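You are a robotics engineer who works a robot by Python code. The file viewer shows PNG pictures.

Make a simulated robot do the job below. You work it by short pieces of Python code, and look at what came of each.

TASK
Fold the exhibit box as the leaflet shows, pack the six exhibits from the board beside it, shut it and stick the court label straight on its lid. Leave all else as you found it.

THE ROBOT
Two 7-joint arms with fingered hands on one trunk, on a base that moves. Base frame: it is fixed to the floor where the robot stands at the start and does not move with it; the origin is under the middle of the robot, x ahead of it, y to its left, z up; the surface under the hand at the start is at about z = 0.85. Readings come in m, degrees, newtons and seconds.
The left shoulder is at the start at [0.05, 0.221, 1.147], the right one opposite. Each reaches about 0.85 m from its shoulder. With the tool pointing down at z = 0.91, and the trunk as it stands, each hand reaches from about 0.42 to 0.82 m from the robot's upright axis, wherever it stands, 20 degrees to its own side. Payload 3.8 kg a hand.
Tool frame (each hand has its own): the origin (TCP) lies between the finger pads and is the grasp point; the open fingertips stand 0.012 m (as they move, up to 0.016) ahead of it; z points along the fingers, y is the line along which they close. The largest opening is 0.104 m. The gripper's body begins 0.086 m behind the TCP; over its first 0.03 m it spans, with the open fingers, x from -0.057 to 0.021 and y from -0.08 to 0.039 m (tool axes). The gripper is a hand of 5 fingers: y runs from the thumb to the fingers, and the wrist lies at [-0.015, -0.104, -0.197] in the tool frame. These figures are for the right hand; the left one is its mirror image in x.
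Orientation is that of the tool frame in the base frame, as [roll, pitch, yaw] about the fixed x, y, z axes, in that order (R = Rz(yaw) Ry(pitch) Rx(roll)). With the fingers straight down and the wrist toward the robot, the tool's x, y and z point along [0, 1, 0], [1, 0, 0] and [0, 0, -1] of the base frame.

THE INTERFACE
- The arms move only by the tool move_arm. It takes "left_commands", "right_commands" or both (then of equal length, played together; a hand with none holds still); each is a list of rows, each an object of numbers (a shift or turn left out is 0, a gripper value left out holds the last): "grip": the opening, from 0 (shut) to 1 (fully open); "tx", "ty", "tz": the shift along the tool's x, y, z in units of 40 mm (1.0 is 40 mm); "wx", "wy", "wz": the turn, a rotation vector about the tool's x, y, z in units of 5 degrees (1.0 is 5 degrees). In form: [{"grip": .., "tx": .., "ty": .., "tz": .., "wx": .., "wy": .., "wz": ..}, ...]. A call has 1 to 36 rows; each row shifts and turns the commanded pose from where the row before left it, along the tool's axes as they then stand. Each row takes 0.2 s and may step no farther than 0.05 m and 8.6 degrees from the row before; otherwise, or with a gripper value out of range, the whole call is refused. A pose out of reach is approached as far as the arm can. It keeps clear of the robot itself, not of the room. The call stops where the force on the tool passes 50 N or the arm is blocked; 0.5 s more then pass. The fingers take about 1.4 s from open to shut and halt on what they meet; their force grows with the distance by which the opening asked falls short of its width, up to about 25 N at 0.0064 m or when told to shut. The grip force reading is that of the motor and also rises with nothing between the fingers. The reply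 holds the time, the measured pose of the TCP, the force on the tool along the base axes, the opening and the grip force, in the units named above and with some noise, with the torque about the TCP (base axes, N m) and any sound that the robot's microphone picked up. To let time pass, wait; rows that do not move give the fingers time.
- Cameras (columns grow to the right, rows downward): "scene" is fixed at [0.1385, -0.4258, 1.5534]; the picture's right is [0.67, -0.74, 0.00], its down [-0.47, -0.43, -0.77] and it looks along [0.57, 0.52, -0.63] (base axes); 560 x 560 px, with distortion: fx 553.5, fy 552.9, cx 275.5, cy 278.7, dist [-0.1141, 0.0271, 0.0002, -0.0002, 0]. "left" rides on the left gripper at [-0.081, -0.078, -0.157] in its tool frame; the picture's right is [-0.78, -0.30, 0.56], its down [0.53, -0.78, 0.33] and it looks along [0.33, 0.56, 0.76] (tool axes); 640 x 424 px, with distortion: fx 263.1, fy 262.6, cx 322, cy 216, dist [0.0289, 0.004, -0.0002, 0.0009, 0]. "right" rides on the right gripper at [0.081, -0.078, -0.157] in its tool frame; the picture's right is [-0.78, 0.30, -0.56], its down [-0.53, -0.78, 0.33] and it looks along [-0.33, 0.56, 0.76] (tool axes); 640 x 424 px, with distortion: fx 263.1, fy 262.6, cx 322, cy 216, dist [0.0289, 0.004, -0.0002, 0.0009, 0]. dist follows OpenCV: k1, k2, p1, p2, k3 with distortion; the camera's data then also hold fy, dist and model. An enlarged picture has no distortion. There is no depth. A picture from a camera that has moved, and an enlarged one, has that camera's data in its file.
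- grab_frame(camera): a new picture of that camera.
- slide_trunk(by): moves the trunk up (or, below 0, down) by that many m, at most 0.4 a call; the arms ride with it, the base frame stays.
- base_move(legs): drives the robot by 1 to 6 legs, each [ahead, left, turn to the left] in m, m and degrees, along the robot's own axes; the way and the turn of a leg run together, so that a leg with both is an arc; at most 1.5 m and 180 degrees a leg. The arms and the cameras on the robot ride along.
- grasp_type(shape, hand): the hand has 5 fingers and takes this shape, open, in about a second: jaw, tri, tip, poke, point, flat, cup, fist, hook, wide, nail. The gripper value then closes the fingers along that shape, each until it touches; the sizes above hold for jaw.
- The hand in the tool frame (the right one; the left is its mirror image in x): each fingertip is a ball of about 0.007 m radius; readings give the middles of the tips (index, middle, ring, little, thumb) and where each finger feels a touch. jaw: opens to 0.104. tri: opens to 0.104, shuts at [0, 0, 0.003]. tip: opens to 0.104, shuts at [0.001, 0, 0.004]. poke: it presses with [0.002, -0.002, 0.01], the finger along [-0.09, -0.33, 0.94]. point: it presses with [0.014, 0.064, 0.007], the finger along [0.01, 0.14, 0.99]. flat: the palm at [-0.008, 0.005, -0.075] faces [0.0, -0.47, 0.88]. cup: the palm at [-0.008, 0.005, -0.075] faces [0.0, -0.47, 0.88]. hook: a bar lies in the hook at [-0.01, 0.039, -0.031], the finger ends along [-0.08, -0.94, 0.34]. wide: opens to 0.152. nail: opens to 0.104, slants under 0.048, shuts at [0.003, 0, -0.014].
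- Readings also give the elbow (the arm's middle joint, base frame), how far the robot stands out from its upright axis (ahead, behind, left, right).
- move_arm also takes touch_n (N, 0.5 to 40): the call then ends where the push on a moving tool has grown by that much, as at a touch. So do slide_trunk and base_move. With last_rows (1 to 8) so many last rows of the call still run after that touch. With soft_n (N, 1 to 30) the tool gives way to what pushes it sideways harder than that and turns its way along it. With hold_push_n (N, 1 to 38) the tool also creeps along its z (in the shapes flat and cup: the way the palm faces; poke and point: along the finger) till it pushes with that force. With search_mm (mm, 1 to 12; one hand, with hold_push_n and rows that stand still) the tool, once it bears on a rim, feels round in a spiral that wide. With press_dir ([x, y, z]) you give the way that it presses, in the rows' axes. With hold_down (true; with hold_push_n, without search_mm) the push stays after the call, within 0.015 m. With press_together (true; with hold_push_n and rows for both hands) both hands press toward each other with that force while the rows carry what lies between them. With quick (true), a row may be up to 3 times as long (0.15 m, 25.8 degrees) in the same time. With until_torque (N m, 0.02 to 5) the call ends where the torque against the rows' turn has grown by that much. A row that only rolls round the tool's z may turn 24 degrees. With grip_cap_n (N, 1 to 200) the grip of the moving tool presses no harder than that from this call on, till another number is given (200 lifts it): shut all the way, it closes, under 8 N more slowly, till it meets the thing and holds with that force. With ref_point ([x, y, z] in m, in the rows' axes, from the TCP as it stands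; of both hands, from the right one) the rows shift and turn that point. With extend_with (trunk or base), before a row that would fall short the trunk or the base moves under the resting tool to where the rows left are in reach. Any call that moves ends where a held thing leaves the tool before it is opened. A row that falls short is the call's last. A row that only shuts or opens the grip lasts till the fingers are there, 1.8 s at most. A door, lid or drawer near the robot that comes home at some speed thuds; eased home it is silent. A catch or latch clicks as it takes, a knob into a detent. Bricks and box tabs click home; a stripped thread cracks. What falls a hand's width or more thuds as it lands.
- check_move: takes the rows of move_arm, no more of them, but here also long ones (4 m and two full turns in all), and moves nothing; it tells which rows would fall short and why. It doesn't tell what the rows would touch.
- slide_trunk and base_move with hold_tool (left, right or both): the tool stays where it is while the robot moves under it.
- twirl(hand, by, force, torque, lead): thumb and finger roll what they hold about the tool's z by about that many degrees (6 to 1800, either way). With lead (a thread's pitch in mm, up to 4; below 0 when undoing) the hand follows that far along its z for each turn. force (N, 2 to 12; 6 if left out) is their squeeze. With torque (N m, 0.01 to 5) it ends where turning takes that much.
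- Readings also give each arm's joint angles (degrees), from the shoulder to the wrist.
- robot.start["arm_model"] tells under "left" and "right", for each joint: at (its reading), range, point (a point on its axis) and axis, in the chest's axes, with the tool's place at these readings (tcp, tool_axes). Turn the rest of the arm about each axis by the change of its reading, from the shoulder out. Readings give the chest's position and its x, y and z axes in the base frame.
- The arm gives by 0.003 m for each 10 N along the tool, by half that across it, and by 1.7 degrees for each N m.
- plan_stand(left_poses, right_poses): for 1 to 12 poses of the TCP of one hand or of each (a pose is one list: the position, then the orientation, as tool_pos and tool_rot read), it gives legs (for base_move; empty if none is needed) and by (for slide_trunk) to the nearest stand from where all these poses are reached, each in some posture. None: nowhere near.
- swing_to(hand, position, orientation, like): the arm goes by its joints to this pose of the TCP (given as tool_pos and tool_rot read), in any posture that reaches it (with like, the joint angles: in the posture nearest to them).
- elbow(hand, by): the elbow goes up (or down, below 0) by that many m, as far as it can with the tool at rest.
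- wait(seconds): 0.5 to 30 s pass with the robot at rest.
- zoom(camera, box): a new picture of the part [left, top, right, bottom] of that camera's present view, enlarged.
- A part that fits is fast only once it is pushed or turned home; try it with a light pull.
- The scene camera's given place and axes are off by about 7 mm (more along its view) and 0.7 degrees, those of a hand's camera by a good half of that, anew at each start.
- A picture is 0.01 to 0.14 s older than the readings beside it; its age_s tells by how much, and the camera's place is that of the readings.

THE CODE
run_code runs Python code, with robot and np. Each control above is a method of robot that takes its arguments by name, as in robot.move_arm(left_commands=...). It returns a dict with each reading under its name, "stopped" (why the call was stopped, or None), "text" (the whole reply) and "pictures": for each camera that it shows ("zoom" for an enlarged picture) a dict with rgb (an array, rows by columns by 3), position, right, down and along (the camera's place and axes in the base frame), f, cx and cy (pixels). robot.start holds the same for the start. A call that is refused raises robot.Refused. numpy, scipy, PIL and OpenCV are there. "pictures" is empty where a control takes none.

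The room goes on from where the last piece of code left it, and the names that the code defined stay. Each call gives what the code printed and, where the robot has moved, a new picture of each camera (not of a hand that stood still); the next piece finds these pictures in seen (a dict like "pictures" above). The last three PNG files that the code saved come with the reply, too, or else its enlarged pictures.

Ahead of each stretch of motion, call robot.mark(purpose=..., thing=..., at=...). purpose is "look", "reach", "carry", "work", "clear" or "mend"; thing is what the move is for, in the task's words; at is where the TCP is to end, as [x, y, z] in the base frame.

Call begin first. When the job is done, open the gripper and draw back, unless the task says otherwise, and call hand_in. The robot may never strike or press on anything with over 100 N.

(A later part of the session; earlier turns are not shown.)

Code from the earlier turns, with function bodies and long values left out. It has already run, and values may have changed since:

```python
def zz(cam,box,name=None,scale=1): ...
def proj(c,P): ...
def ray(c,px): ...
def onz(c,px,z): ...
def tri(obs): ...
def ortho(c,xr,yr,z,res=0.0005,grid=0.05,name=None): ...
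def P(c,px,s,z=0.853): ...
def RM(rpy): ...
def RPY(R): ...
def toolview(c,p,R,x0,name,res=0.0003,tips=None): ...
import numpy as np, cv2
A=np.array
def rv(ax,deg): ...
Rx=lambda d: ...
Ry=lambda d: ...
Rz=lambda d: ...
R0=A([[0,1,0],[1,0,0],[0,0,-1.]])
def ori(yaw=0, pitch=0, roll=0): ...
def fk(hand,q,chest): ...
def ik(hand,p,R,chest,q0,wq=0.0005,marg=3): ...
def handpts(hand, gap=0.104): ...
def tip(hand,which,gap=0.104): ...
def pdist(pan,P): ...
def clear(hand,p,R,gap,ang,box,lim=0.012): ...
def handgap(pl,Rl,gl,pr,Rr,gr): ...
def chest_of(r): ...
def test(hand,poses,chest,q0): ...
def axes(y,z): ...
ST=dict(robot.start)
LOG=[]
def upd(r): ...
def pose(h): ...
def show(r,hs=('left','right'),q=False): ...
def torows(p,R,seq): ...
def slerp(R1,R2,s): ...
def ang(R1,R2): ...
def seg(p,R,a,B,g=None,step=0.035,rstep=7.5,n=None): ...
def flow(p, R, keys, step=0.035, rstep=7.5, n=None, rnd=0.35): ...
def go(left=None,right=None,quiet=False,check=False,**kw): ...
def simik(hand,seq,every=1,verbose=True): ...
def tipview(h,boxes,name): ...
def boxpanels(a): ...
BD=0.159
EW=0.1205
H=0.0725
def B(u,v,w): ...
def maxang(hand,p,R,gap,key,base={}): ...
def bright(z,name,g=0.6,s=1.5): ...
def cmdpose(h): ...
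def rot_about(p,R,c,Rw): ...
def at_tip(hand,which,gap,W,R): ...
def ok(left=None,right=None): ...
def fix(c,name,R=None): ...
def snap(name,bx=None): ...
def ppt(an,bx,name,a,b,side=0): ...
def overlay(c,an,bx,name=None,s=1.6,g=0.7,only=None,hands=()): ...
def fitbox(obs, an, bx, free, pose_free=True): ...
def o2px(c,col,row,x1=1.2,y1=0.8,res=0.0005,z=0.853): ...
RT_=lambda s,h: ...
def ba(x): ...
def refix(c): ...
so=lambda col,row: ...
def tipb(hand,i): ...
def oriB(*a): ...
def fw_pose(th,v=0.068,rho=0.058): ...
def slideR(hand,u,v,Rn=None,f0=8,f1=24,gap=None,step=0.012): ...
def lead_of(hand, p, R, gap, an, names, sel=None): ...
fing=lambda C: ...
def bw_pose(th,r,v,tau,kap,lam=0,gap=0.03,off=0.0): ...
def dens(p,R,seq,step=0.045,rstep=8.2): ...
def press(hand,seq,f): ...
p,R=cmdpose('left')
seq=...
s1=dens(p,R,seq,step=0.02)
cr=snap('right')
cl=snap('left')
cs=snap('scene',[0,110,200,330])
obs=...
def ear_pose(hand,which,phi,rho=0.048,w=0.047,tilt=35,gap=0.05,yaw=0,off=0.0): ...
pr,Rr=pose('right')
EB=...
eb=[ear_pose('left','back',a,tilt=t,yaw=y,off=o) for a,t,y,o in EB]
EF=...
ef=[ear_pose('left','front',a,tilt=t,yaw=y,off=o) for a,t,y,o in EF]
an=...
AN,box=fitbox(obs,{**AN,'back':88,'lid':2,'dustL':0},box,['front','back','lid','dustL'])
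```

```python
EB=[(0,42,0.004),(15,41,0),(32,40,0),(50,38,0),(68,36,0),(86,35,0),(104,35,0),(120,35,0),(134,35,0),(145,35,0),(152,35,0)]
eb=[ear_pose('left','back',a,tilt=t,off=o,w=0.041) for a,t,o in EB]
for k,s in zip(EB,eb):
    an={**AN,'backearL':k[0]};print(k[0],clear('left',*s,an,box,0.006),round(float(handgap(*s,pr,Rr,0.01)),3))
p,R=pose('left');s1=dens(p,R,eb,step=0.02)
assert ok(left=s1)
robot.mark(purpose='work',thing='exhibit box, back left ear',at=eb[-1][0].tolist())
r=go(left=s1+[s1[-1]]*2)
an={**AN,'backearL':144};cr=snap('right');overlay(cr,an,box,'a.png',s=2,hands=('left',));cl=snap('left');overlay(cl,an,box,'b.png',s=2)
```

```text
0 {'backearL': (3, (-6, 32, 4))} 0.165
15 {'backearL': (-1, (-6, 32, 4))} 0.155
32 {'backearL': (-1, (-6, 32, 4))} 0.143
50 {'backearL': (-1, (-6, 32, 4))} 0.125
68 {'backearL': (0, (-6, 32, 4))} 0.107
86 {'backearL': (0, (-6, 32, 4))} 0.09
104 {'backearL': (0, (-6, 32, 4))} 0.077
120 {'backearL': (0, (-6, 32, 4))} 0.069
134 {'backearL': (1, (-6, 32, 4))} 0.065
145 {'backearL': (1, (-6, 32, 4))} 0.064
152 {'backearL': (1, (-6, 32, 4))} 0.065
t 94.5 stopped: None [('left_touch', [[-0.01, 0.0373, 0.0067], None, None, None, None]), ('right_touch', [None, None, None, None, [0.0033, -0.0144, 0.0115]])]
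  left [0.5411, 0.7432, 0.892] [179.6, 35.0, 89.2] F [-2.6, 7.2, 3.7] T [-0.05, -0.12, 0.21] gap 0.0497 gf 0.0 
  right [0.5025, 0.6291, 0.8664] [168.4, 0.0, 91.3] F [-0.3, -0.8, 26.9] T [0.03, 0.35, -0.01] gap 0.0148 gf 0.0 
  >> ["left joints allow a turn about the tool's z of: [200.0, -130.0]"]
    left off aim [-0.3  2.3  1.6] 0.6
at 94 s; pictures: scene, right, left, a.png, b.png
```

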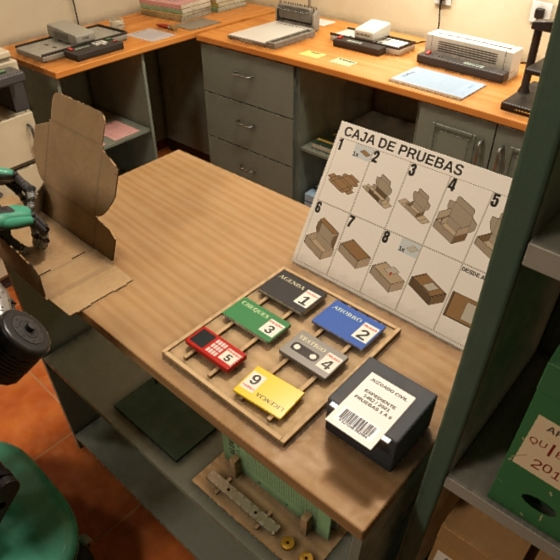

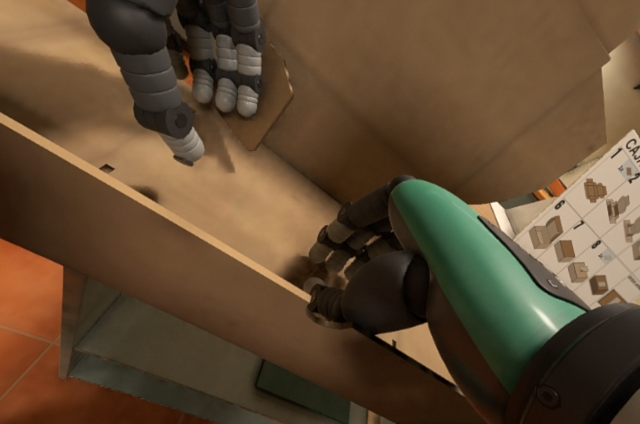

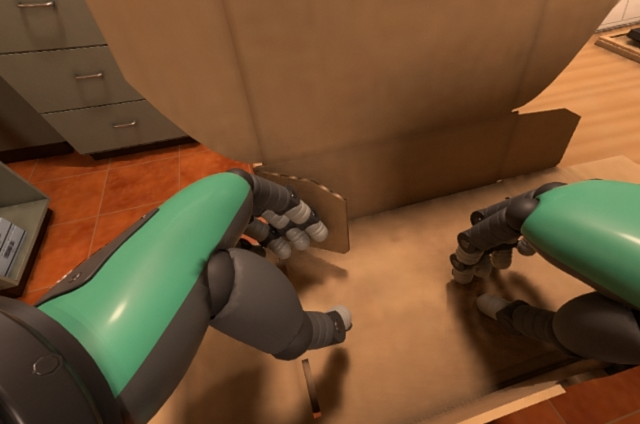

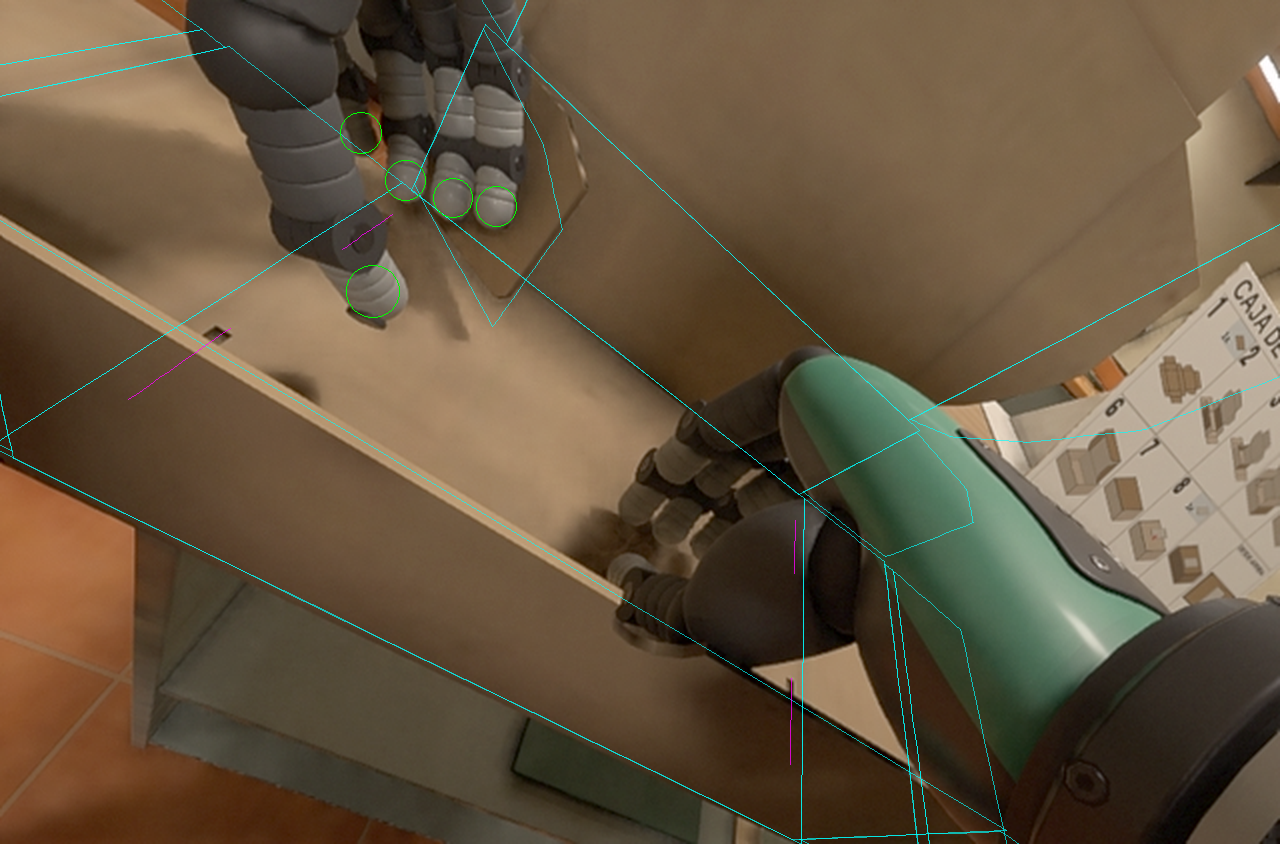

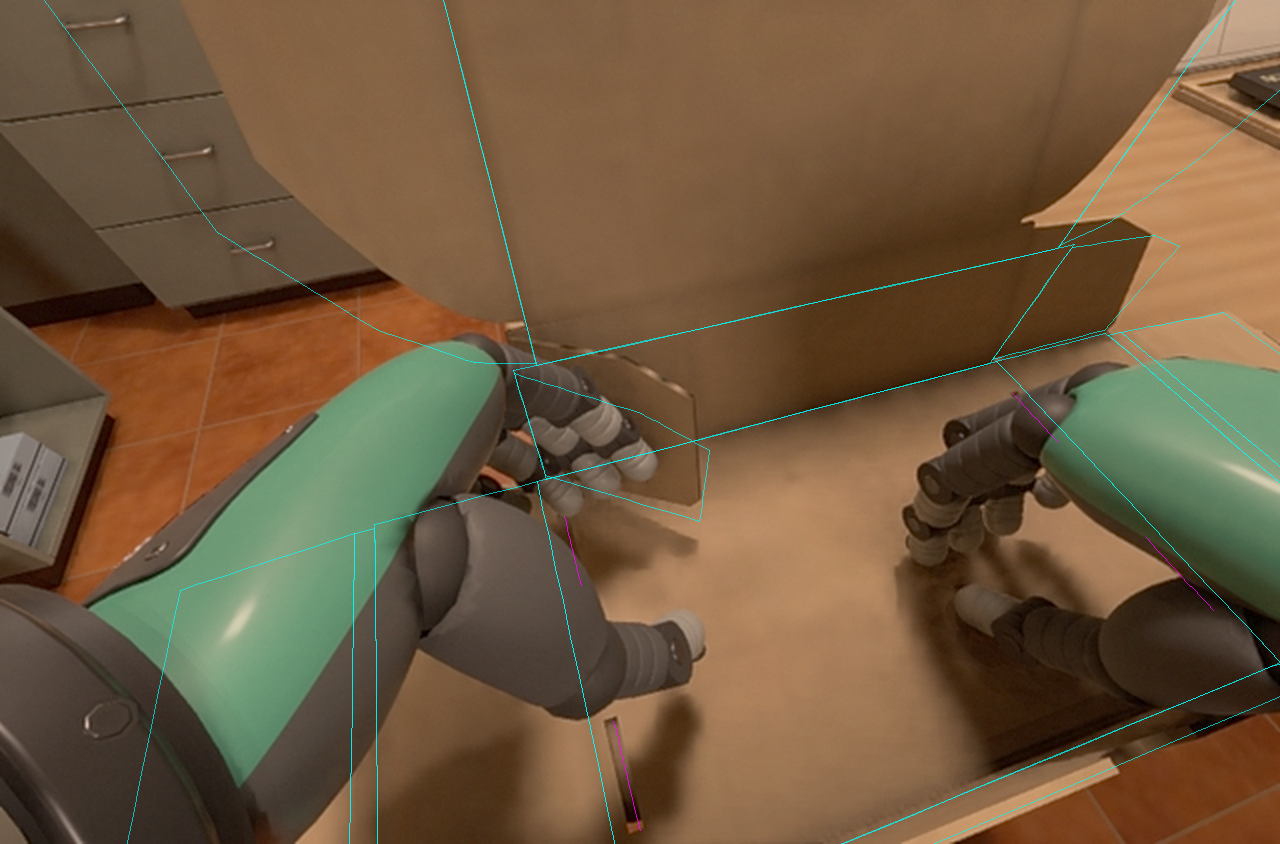

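```python
obs=[(cr,(586,183),'backearL',0.056,0.073,0),(cr,(507,296),'backearL',0.005,0.073,0),(cl,(695,400),'backearL',0.056,0.073,0),(cl,(697,502),'backearL',0.005,0.073,0),(cl,(527,324),'lid',0.112,0,0),(cl,(1022,221),'lid',-0.112,0,0),(cl,(1151,235),'backearR',0.056,0.073,0),(cl,(257,160),'dustL',0.067,0.064,0),(cr,(1200,126),'lid',-0.111,0.151,0)]
a2,_=fitbox(obs,{**AN,'backearL':138,'back':76},box,['back','lid','backearL'],pose_free=False)
f0=ear_pose('left','front',0,w=0.041,off=0.006)
def thumb_at(hand,u,v,w,R,gap): return B(u,v,w)-R@tip(hand,'thumb',gap),R,gap
p,R=cmdpose('left');Re=f0[1]
seq=[ear_pose('left','back',a,w=0.041) for a in(138,118,98,80)]
s1=dens(p,R,seq,step=0.02)+flow(seq[-1][0],Re,[thumb_at('left',0.025,0.213,0.043,Re,0.05),thumb_at('left',-0.02,0.213,0.043,Re,0.05),f0],step=0.025)
for s in s1[4:]:print(clear('left',*s,{**AN,'backearL':95},box,0.006),end='')
assert ok(left=s1)
robot.mark(purpose='reach',thing='exhibit box, front left ear',at=f0[0].tolist())
r=go(left=s1)
an={**AN,'backearL':95};cr=snap('right');overlay(cr,an,box,'a.png',s=2,hands=('left',));cl=snap('left');overlay(cl,an,box,'b.png',s=2);cs=snap('scene',[0,110,200,330]);overlay(cs,an,box,'c.png',s=2)
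```

```text
pose [ 0.4431  0.6536 -1.0426] {'back': 71.6, 'lid': -2.2, 'backearL': 141.4} res [1.  0.7 1.6 0.6 3.5 3.  2.4 2.6 2.1]
{}{}{}{}{}{}{}t 97.2 stopped: None [('right_touch', [None, None, None, None, [0.0036, -0.0145, 0.0122]])]
  left [0.4642, 0.8236, 0.8919] [-179.7, 34.9, 88.6] F [0.4, 0.0, 0.2] T [-0.02, 0.01, -0.03] gap 0.0508 gf 0.1 
  right [0.5029, 0.6287, 0.8665] [168.4, -0.1, 91.3] F [0.4, -0.1, 26.9] T [0.09, 0.33, 0.0] gap 0.0149 gf 0.1 
  >> ["left joints allow a turn about the tool's z of: [200.0, -140.0]"]
    left off aim [ 0.3  0.7 -0.7] 0.6
at 97 s; pictures: scene, left, a.png, b.png, c.png
```

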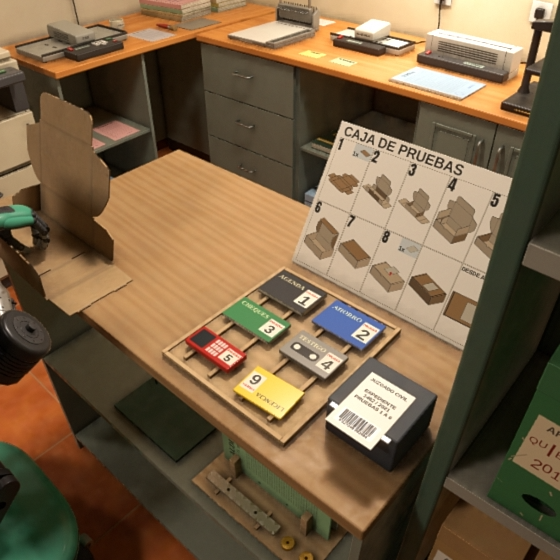

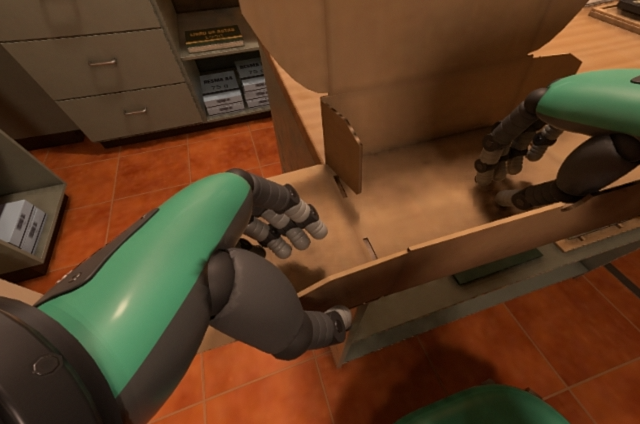

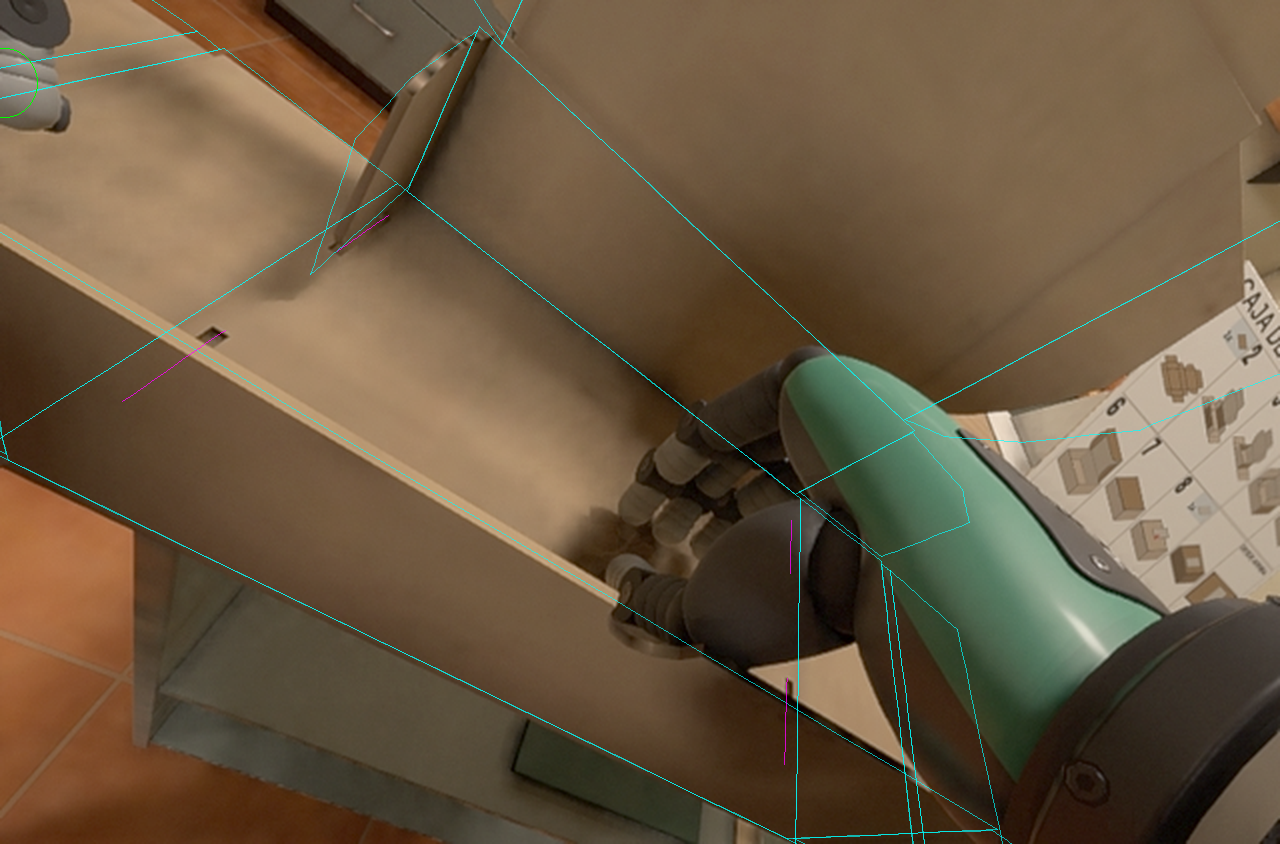

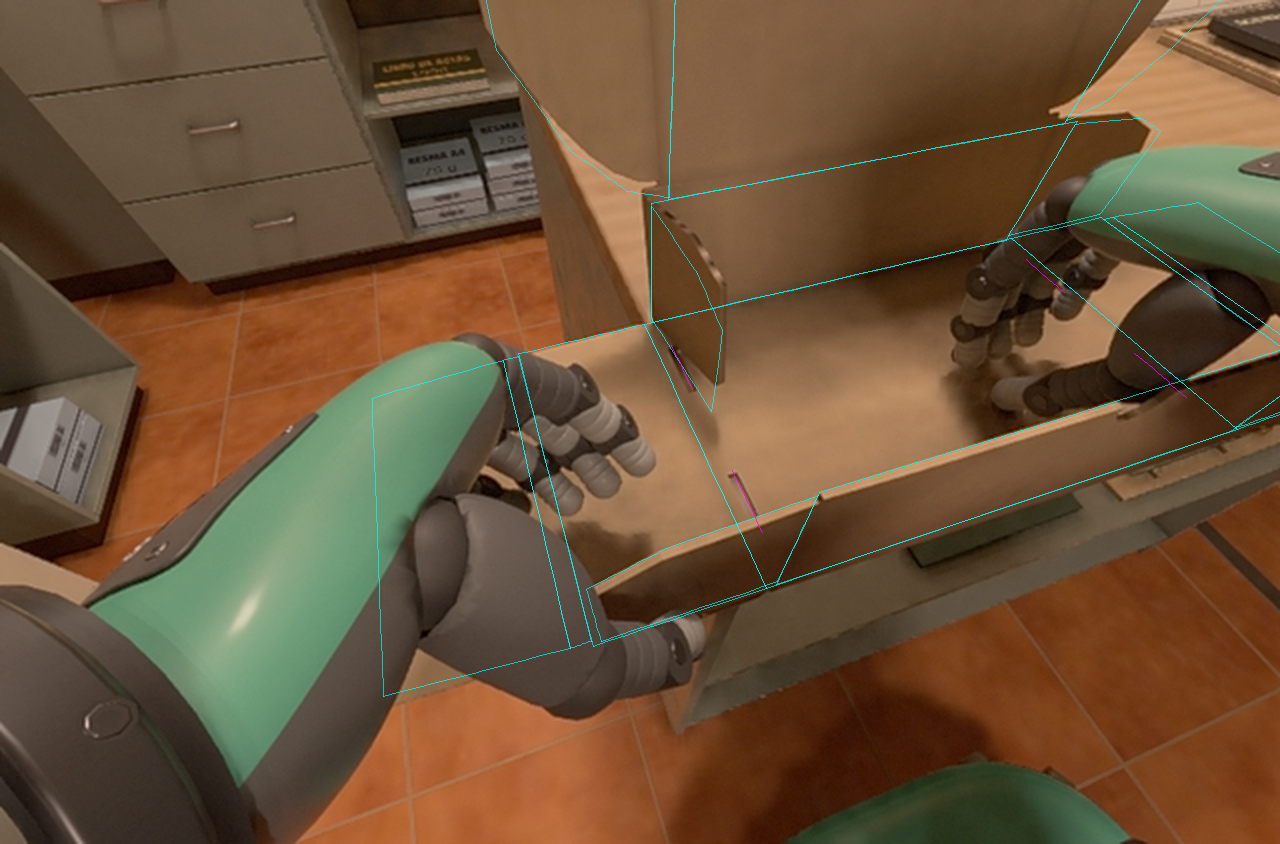

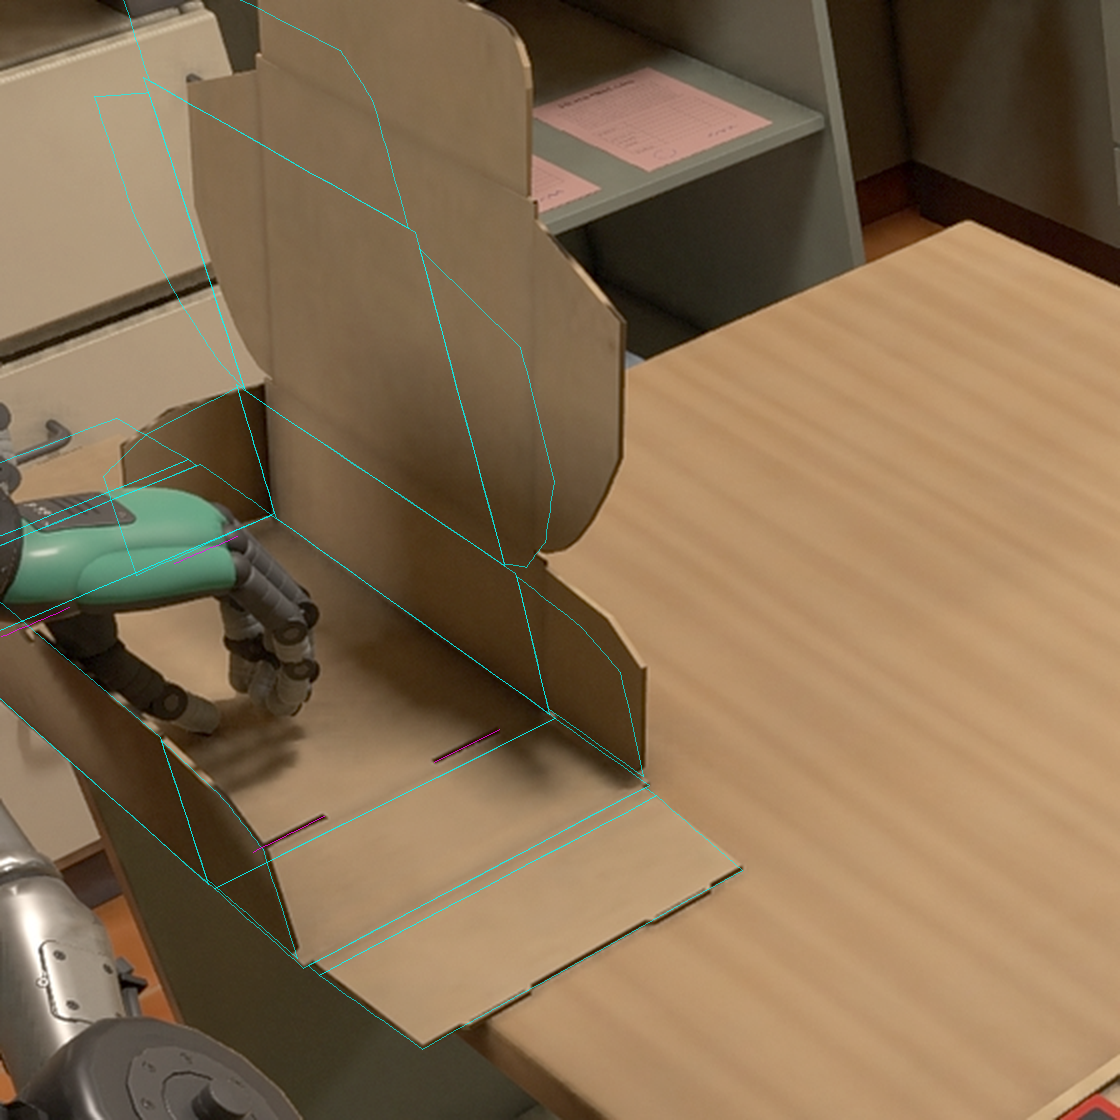

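```python
obs=[(cl,(724,282),'backearL',0.056,0.073,0),(cl,(722,382),'backearL',0.005,0.073,0),(cl,(656,185),'lid',0.112,0,0),(cl,(1050,111),'lid',-0.112,0,0),(cs,(123,446),'backearL',0.056,0.073,0),(cs,(533,200),'lid',-0.111,0.151,0),(cs,(259,57),'lid',0.111,0.151,0),(cs,(645,668),'backearR',0.056,0.073,0),(cr,(1259,123),'lid',-0.111,0.151,0)]
AN,_=fitbox(obs,{**AN,'backearL':97,'back':79},box,['back','lid','backearL'],pose_free=False)
EF=[(0,30,0.034,0.05),(15,26,0.028,0.05),(32,23,0.024,0.05),(50,21,0.022,0.05),(68,20,0.021,0.05),(86,20,0.021,0.045),(104,20,0.021,0.035),(120,20,0.021,0.028),(132,20,0.021,0.025),(142,20,0.021,0.025)]
ef=[ear_pose('left','front',a,rho=0.05,tilt=t,w=w,gap=g) for a,t,w,g in EF]
pr,Rr=pose('right')
for k,s in zip(EF,ef):
    an={**AN,'frontearL':k[0]};print(k[0],lead_of('left',*s,an,['frontearL'],lambda C:C[:,1]<-0.005),clear('left',*s,an,box,0.006),round(float(handgap(*s,pr,Rr,0.01)),3))
p,R=pose('left');s1=dens(p,R,ef,step=0.02);print(ok(left=s1))
```

```text
pose [ 0.4431  0.6536 -1.0377] {'back': 77.3, 'lid': -1.0, 'backearL': 98.9} res [0.5 0.5 1.7 2.9 0.7 1.5 0.9 0.7 3.7]
0 {'frontearL': (0, (0, -33, -31))} {'frontearL': (0, (0, -33, -31))} 0.091
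15 {'frontearL': (-1, (0, -32, 2))} {'frontearL': (1, (0, -32, 2))} 0.079
32 {'frontearL': (-1, (0, -32, 2))} {'frontearL': (1, (0, -32, 2)), 'sideL': (5, (28, 32, 0)), 'spineL': (5, (28, 32, 0))} 0.069
50 {'frontearL': (0, (0, -32, 2))} {'frontearL': (0, (0, -32, 2)), 'sideL': (4, (28, 32, 0))} 0.06
68 {'frontearL': (0, (0, -32, 2))} {'frontearL': (0, (0, -32, 2)), 'sideL': (3, (28, 32, 0))} 0.053
86 {'frontearL': (0, (0, -30, 2))} {'frontearL': (0, (0, -30, 2)), 'backearL': (5, (-6, 30, 4)), 'sideL': (3, (28, 30, 0))} 0.046
104 {'frontearL': (0, (0, -25, 2))} {'base': (5, (11, 25, 4)), 'frontearL': (0, (0, -25, 2)), 'backearL': (-7, (-6, 26, -3)), 'sideL': (3, (28, 25, 0))} 0.034
120 {'frontearL': (1, (0, -21, 2))} {'base': (4, (28, 21, 0)), 'frontearL': (-1, (0, -21, 2)), 'backearL': (-10, (-7, 34, -42)), 'sideL': (3, (28, 21, 0))} 0.023
132 {'frontearL': (1, (0, -20, 2))} {'base': (3, (28, 20, 0)), 'frontearL': (-1, (0, -20, 2)), 'backearL': (-6, (11, 30, -26)), 'sideL': (4, (28, 20, 0))} 0.016
142 {'frontearL': (3, (0, -28, -48))} {'base': (3, (28, 20, 0)), 'frontearL': (-3, (0, -28, -48)), 'backearL': (-5, (11, 35, -36))} 0.011
True
at 97 s; pictures: scene
```

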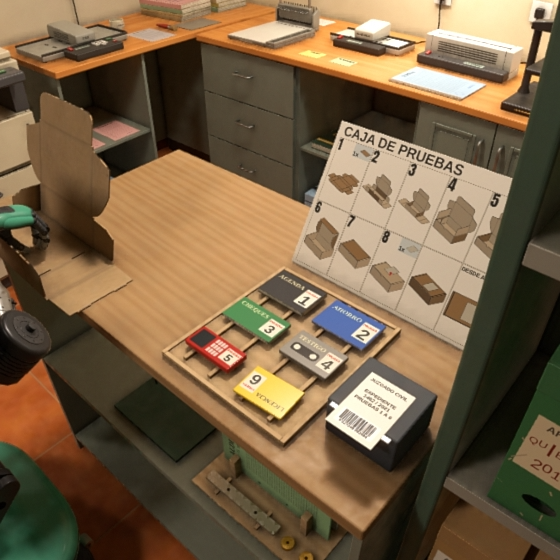

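```python
EF=[(0,30,0.034,0.05,0.05,0),(15,26,0.028,0.05,0.05,0),(32,24,0.025,0.05,0.05,-2),(50,23,0.023,0.045,0.049,-5),(68,22,0.023,0.035,0.047,-8),(86,22,0.023,0.024,0.046,-10),(104,22,0.023,0.016,0.046,-10),(120,22,0.023,0.014,0.048,-8),(132,22,0.023,0.014,0.05,-5),(141,22,0.023,0.014,0.05,-3)]
ef=[ear_pose('left','front',a,rho=rh,tilt=t,w=w,gap=g,yaw=y) for a,t,w,g,rh,y in EF]
Rr=oriB(22,3);pr=B(0.075,-0.045,0.0145);print(clear('right',pr,Rr,0.012,AN,box,0.02))
for k,s in zip(EF,ef):
    an={**AN,'frontearL':k[0]};print(k[0],lead_of('left',*s,an,['frontearL']),clear('left',*s,an,box,0.004),round(float(handgap(*s,pr,Rr,0.01)),3))
p,R=pose('left');s1=dens(p,R,ef,step=0.02);print(ok(left=s1))
```

```text
{'base': (1, (-11, 13, 4)), 'table': (4, (-11, 13, 4))}
0 {'frontearL': (70, (11, 39, -31))} {'frontearL': (0, (0, -33, -31))} 0.144
15 {'frontearL': (65, (-7, 37, -26))} {'frontearL': (1, (0, -32, 2))} 0.13
32 {'frontearL': (-1, (0, -32, 2))} {'frontearL': (1, (0, -32, 2))} 0.119
50 {'frontearL': (0, (0, -30, 2))} {'frontearL': (0, (0, -30, 2)), 'sideL': (4, (28, 30, 0))} 0.105
68 {'frontearL': (0, (0, -25, 2))} {'frontearL': (0, (0, -25, 2))} 0.088
86 {'frontearL': (0, (0, -19, 2))} {'frontearL': (0, (0, -19, 2))} 0.072
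104 {'frontearL': (0, (0, -15, 2))} {'frontearL': (0, (0, -15, 2))} 0.058
120 {'frontearL': (1, (0, -14, 2))} {'frontearL': (-1, (0, -14, 2)), 'backearL': (1, (-7, 33, -36))} 0.046
132 {'frontearL': (3, (0, -26, -48))} {'frontearL': (-3, (0, -26, -48)), 'backearL': (0, (-7, 33, -36))} 0.038
141 {'frontearL': (6, (0, -26, -48))} {'frontearL': (-6, (0, -26, -48)), 'backearL': (3, (11, 33, -36))} 0.033
True
at 97 s; pictures: scene
```

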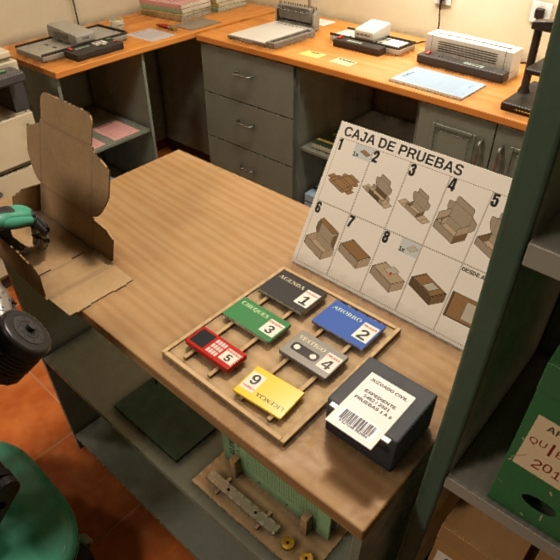

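```python
EF=EF[:6]+[(104,22,0.023,0.016,0.046,-5),(120,22,0.023,0.016,0.048,6),(132,22,0.023,0.016,0.05,17),(141,22,0.023,0.016,0.05,25)]
ef=[ear_pose('left','front',a,rho=rh,tilt=t,w=w,gap=g,yaw=y) for a,t,w,g,rh,y in EF]
for k,s in list(zip(EF,ef))[5:]:
    an={**AN,'frontearL':k[0]};print(k[0],clear('left',*s,an,box,0.004),round(float(handgap(*s,pr,Rr,0.01)),3))
robot.mark(purpose='work',thing='exhibit box, front left ear',at=ef[-1][0].tolist())
slideR('right',0.075,-0.042,oriB(20,3));print(LOG[-2]['stopped'])
p,R=pose('left');s1=dens(p,R,ef,step=0.02)
r=go(left=s1+[s1[-1]]*2)
an={**AN,'frontearL':136};cr=snap('right');overlay(cr,an,box,'a.png',s=2,hands=('left',));cl=snap('left');overlay(cl,an,box,'b.png',s=2)
```

```text
86 {'frontearL': (0, (0, -19, 2))} 0.072
104 {'frontearL': (0, (0, -15, 2))} 0.062
120 {'frontearL': (-1, (0, -15, 2)), 'backearL': (-5, (-7, 33, -36))} 0.06
132 {'frontearL': (-1, (0, -15, 2)), 'backearL': (-7, (11, 32, -46))} 0.062
141 {'frontearL': (-1, (0, -15, 2)), 'backearL': (-10, (29, 31, -50))} 0.065
t 99.4 stopped: None [('right_touch', [None, None, None, None, [-0.0004, -0.0182, 0.0118]])]
  left [0.4645, 0.8235, 0.8909] [-179.5, 35.0, 88.6] F [-0.4, -0.3, 0.7] T [0.0, 0.0, 0.04] gap 0.0508 gf 0.0 
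  right [0.5159, 0.6084, 0.8663] [177.6, 0.7, 109.4] F [-5.5, -4.8, 21.7] T [-0.21, 0.44, 0.05] gap 0.0131 gf 0.0 
  >> ["right joints allow a turn about the tool's z of: [40.0, -220.0]"]
    right off aim [-0.4 -0.9 -1.5] 0.3
None
t 101.6 stopped: stopped in row 9 (left hand): the held thing left the tool; the commanded pose is now the measured one [('right_touch', [None, None, None, None, [0.0023, -0.0171, 0.0121]])]
  left [0.5081, 0.7685, 0.8766] [179.5, 21.9, 93.3] F [0.7, 1.1, 0.1] T [0.01, -0.03, 0.03] gap 0.0159 gf 24.9 
  right [0.5158, 0.606, 0.8644] [177.6, 0.9, 109.4] F [-4.9, -7.1, 23.3] T [-0.2, 0.42, 0.12] gap 0.0121 gf 0.1 
  >> ["left joints allow a turn about the tool's z of: [220.0, -110.0]", 'stopped in row 9 (left hand): the held thing left the tool; the commanded pose is now the measured one']
    left off aim [11.4 34.6  1.7] 29.5
at 102 s; pictures: scene, right, left, a.png, b.png
```

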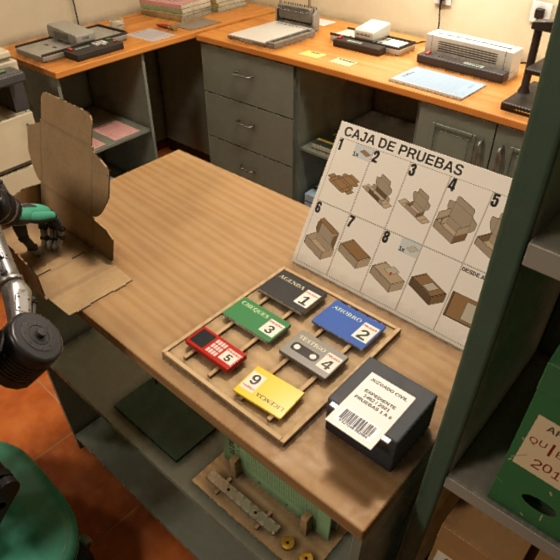

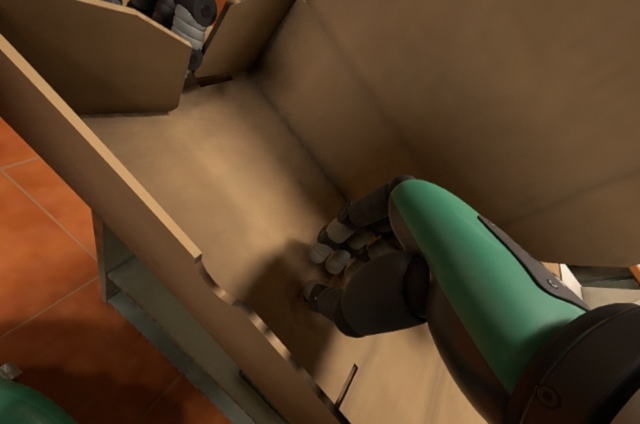

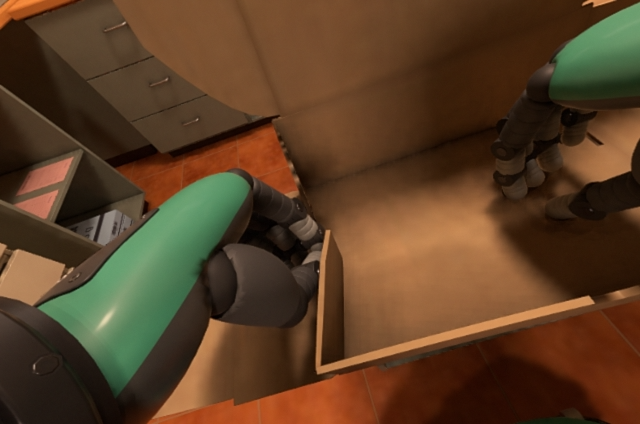

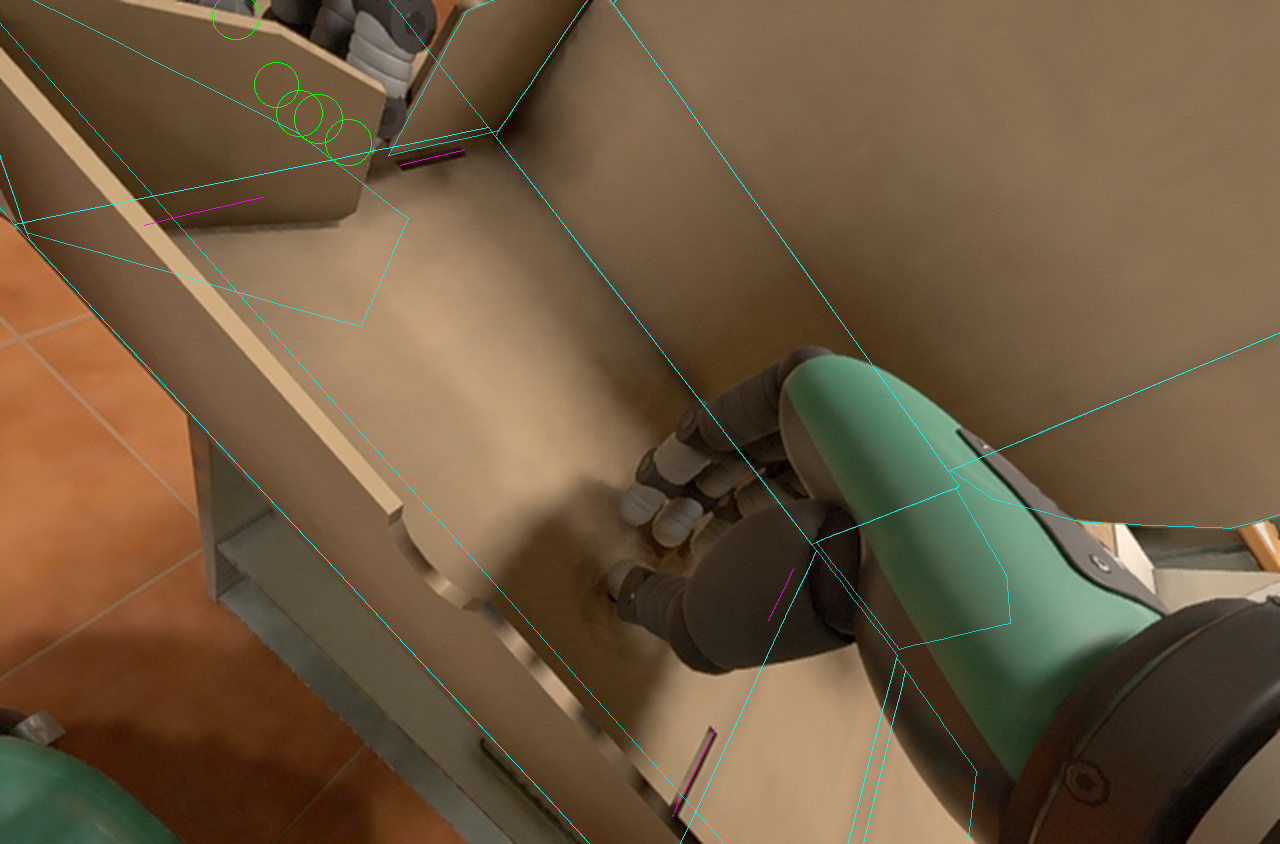

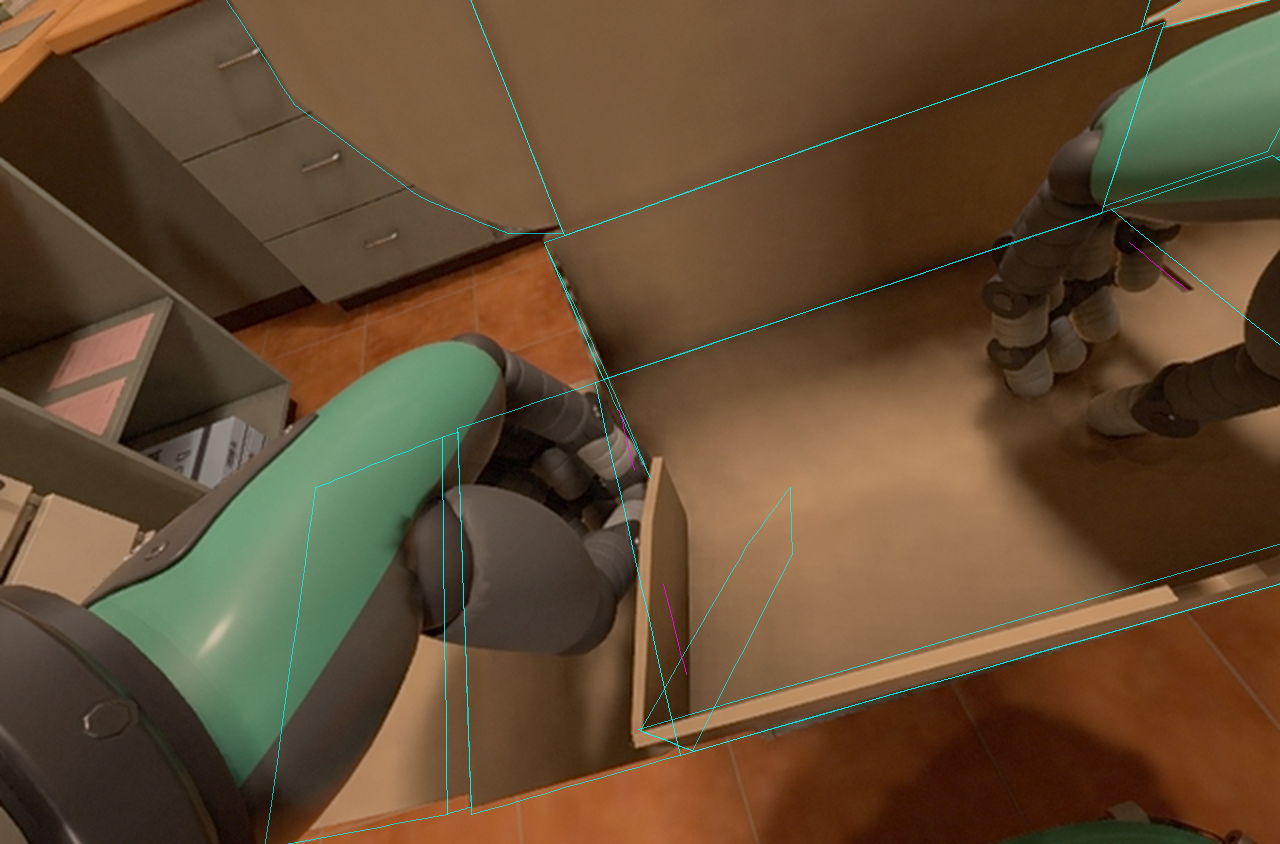

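```python
print(ST['left_fingertips'])
ef=[ear_pose('left','front',a,rho=rh,tilt=24,w=0.024,gap=0.014,yaw=y) for a,rh,y in[(118,0.046,-2),(130,0.047,2),(138,0.047,4)]]
ef=[(a,b,None) for a,b,c in ef]
p,R=pose('left');s1=dens(p,R,ef,step=0.012)
r=go(left=s1+[s1[-1]]*2)
an={**AN,'frontearL':136,'front':88};cl=snap('left');overlay(cl,an,box,'b.png',s=2);cr=snap('right');overlay(cr,an,box,'a.png',s=2)
```

```text
[[-0.0058, 0.0111, 0.0016], [0.0116, 0.0094, 0.0007], [0.0272, 0.0145, 0.0005], [0.0416, 0.0162, -0.0121], [-0.0023, 0.0052, -0.0049]]
t 103.2 stopped: None [('left_touch', [None, None, None, None, [-0.0021, -0.0237, 0.0052]]), ('right_touch', [None, None, None, None, [0.0033, -0.0175, 0.0113]])]
  left [0.4961, 0.7465, 0.8767] [-179.9, 23.9, 84.3] F [1.9, 2.6, 0.2] T [-0.02, 0.01, -0.09] gap 0.0169 gf 0.1 
  right [0.5165, 0.6071, 0.8666] [177.6, 1.0, 109.4] F [-4.0, -9.2, 24.1] T [-0.21, 0.49, 0.16] gap 0.0103 gf 0.1 
  >> ["left joints allow a turn about the tool's z of: [210.0, -120.0]"]
    left off aim [-0.6  2.8  0.9] 0.7
at 103 s; pictures: scene, left, b.png, a.png
```

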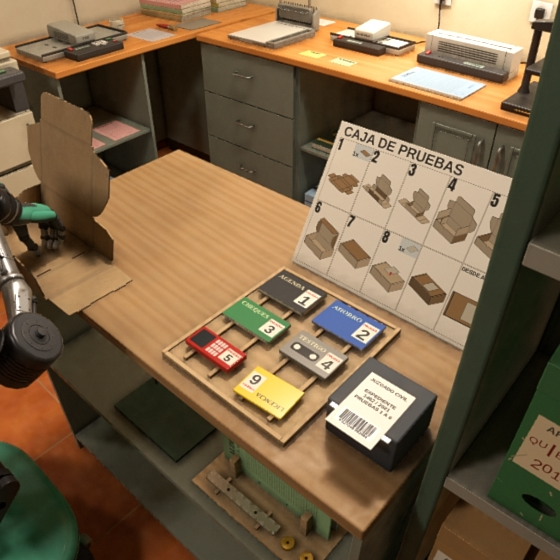

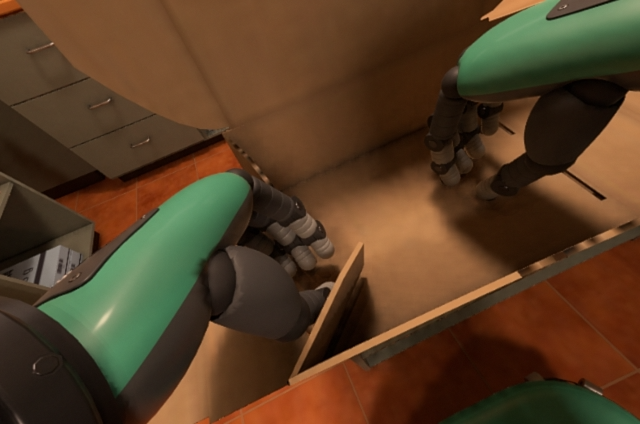

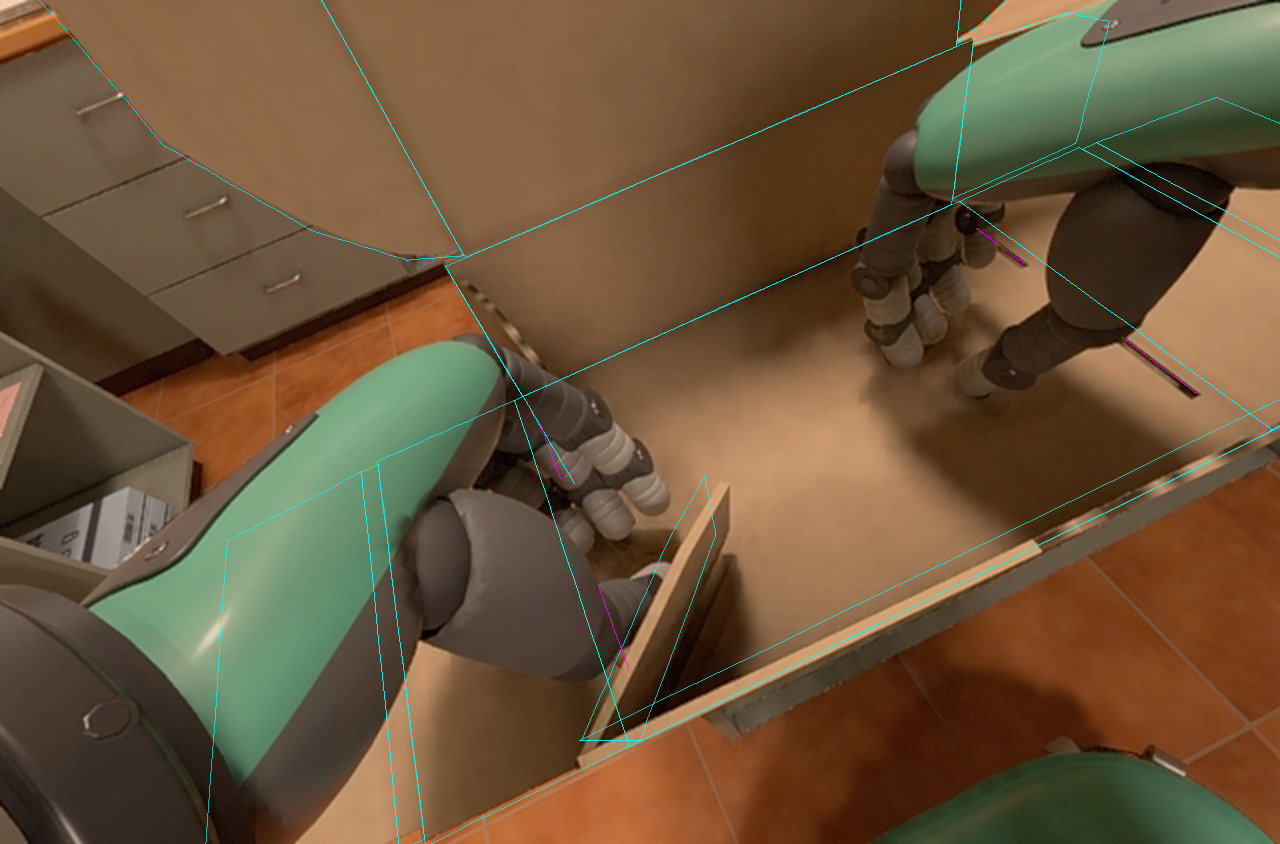

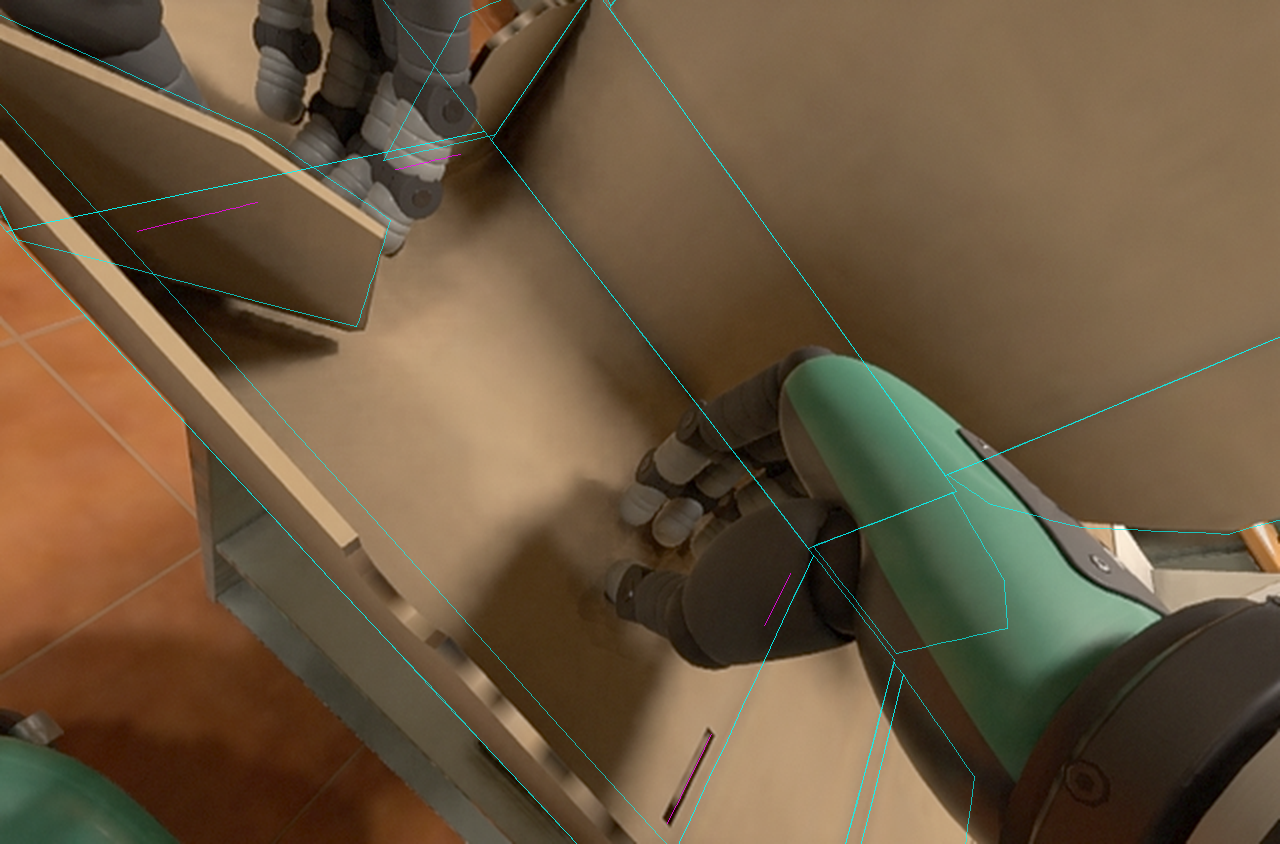

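```python
def pnorm(an,name):
    o,ex,ey,_=boxpanels(an)[name];fl=boxpanels({})[name];return np.cross(ex,ey)*np.sign(np.cross(fl[1],fl[2])[2])
def touch_pose(hand,digit,gap,an,name,a,b,Rb,off=0.0,g_out='same'):
    o,ex,ey,_=boxpanels(an)[name];c=o+a*ex+b*ey-(0.0085+off)*pnorm(an,name)
    return B(*(c-Rb@tip(hand,digit,gap))),box[1]@Rb,(gap if g_out=='same' else g_out)
def RE(hand,tilt,yaw=0):
    s=1 if hand=='left' else -1;return Rz(-s*yaw)@Rx(-s*tilt)@R0
AN.update(front=86,frontearL=97)
pl,Rl=pose('left');pr,Rr=cmdpose('right')
RhL=oriB(-20,3);phL=B(0.078,0.035,0.0145)
e1=ear_pose('left','front',82,rho=0.046,tilt=24,w=0.026,gap=0.014)
sl=flow(pl,Rl,[(e1[0],e1[1],None),(e1[0]+A([0,0.004,0.085]),slerp(e1[1],RhL,0.4),None),(phL+A([0,0.005,0.10]),RhL,0.02),(phL+A([0,0,0.012]),RhL,0.02)],n=14)
Rb=RE('right',27)
b0=touch_pose('right','index',0.05,AN,'backearR',0.03,0.048,Rb,off=0.005)
def tip_at(hand,digit,u,v,w,R,gap): return B(u,v,w)-R@tip(hand,digit,gap),R,gap
sr=flow(pr,Rr,[(pr+A([0,-0.01,0.028]),Rr,None),tip_at('right','index',0.11,-0.20,0.04,b0[1],0.05),tip_at('right','index',0.135,-0.222,0.036,b0[1],0.05),tip_at('right','index',0.19,-0.22,0.034,b0[1],0.05),b0],n=14)
for a,b in zip(sl,sr):print(clear('left',a[0],a[1],0.016,AN,box,0.006),clear('right',b[0],b[1],b[2] or 0.012,AN,box,0.006),round(float(handgap(a[0],a[1],0.02,b[0],b[1],0.04)),3))
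print(ok(left=sl,right=sr));simik('right',sr,4);
```

```text
{'frontearL': (-7, (0, -15, 2)), 'sideL': (6, (28, 15, 0))} {} 0.071
{} {} 0.106
{} {} 0.135
{} {} 0.163
{} {} 0.19
{} {} 0.208
{} {} 0.216
{} {} 0.218
{} {} 0.211
{} {} 0.202
{} {} 0.197
{} {} 0.191
{} {} 0.171
{} {'backearR': (2, (6, 35, -16))} 0.149
True
0 [ 55.  24. -65. 119.  23. -90.  54.] err 0.000 0.0 [0.34 0.25 0.97]
4 [ 41.  43. -47. 131.  32. -78.  60.] err 0.000 0.0 [0.26 0.16 0.97]
8 [ 27.  60. -30. 130.  47. -60.  62.] err 0.000 0.0 [0.2 0.1 1. ]
12 [ 38.  49. -38. 117.  45. -62.  58.] err 0.000 0.0 [0.25 0.14 0.98]
13 [ 41.  47. -42. 118.  42. -63.  62.] err 0.000 0.0 [0.26 0.14 0.98]
at 103 s; pictures: scene
```

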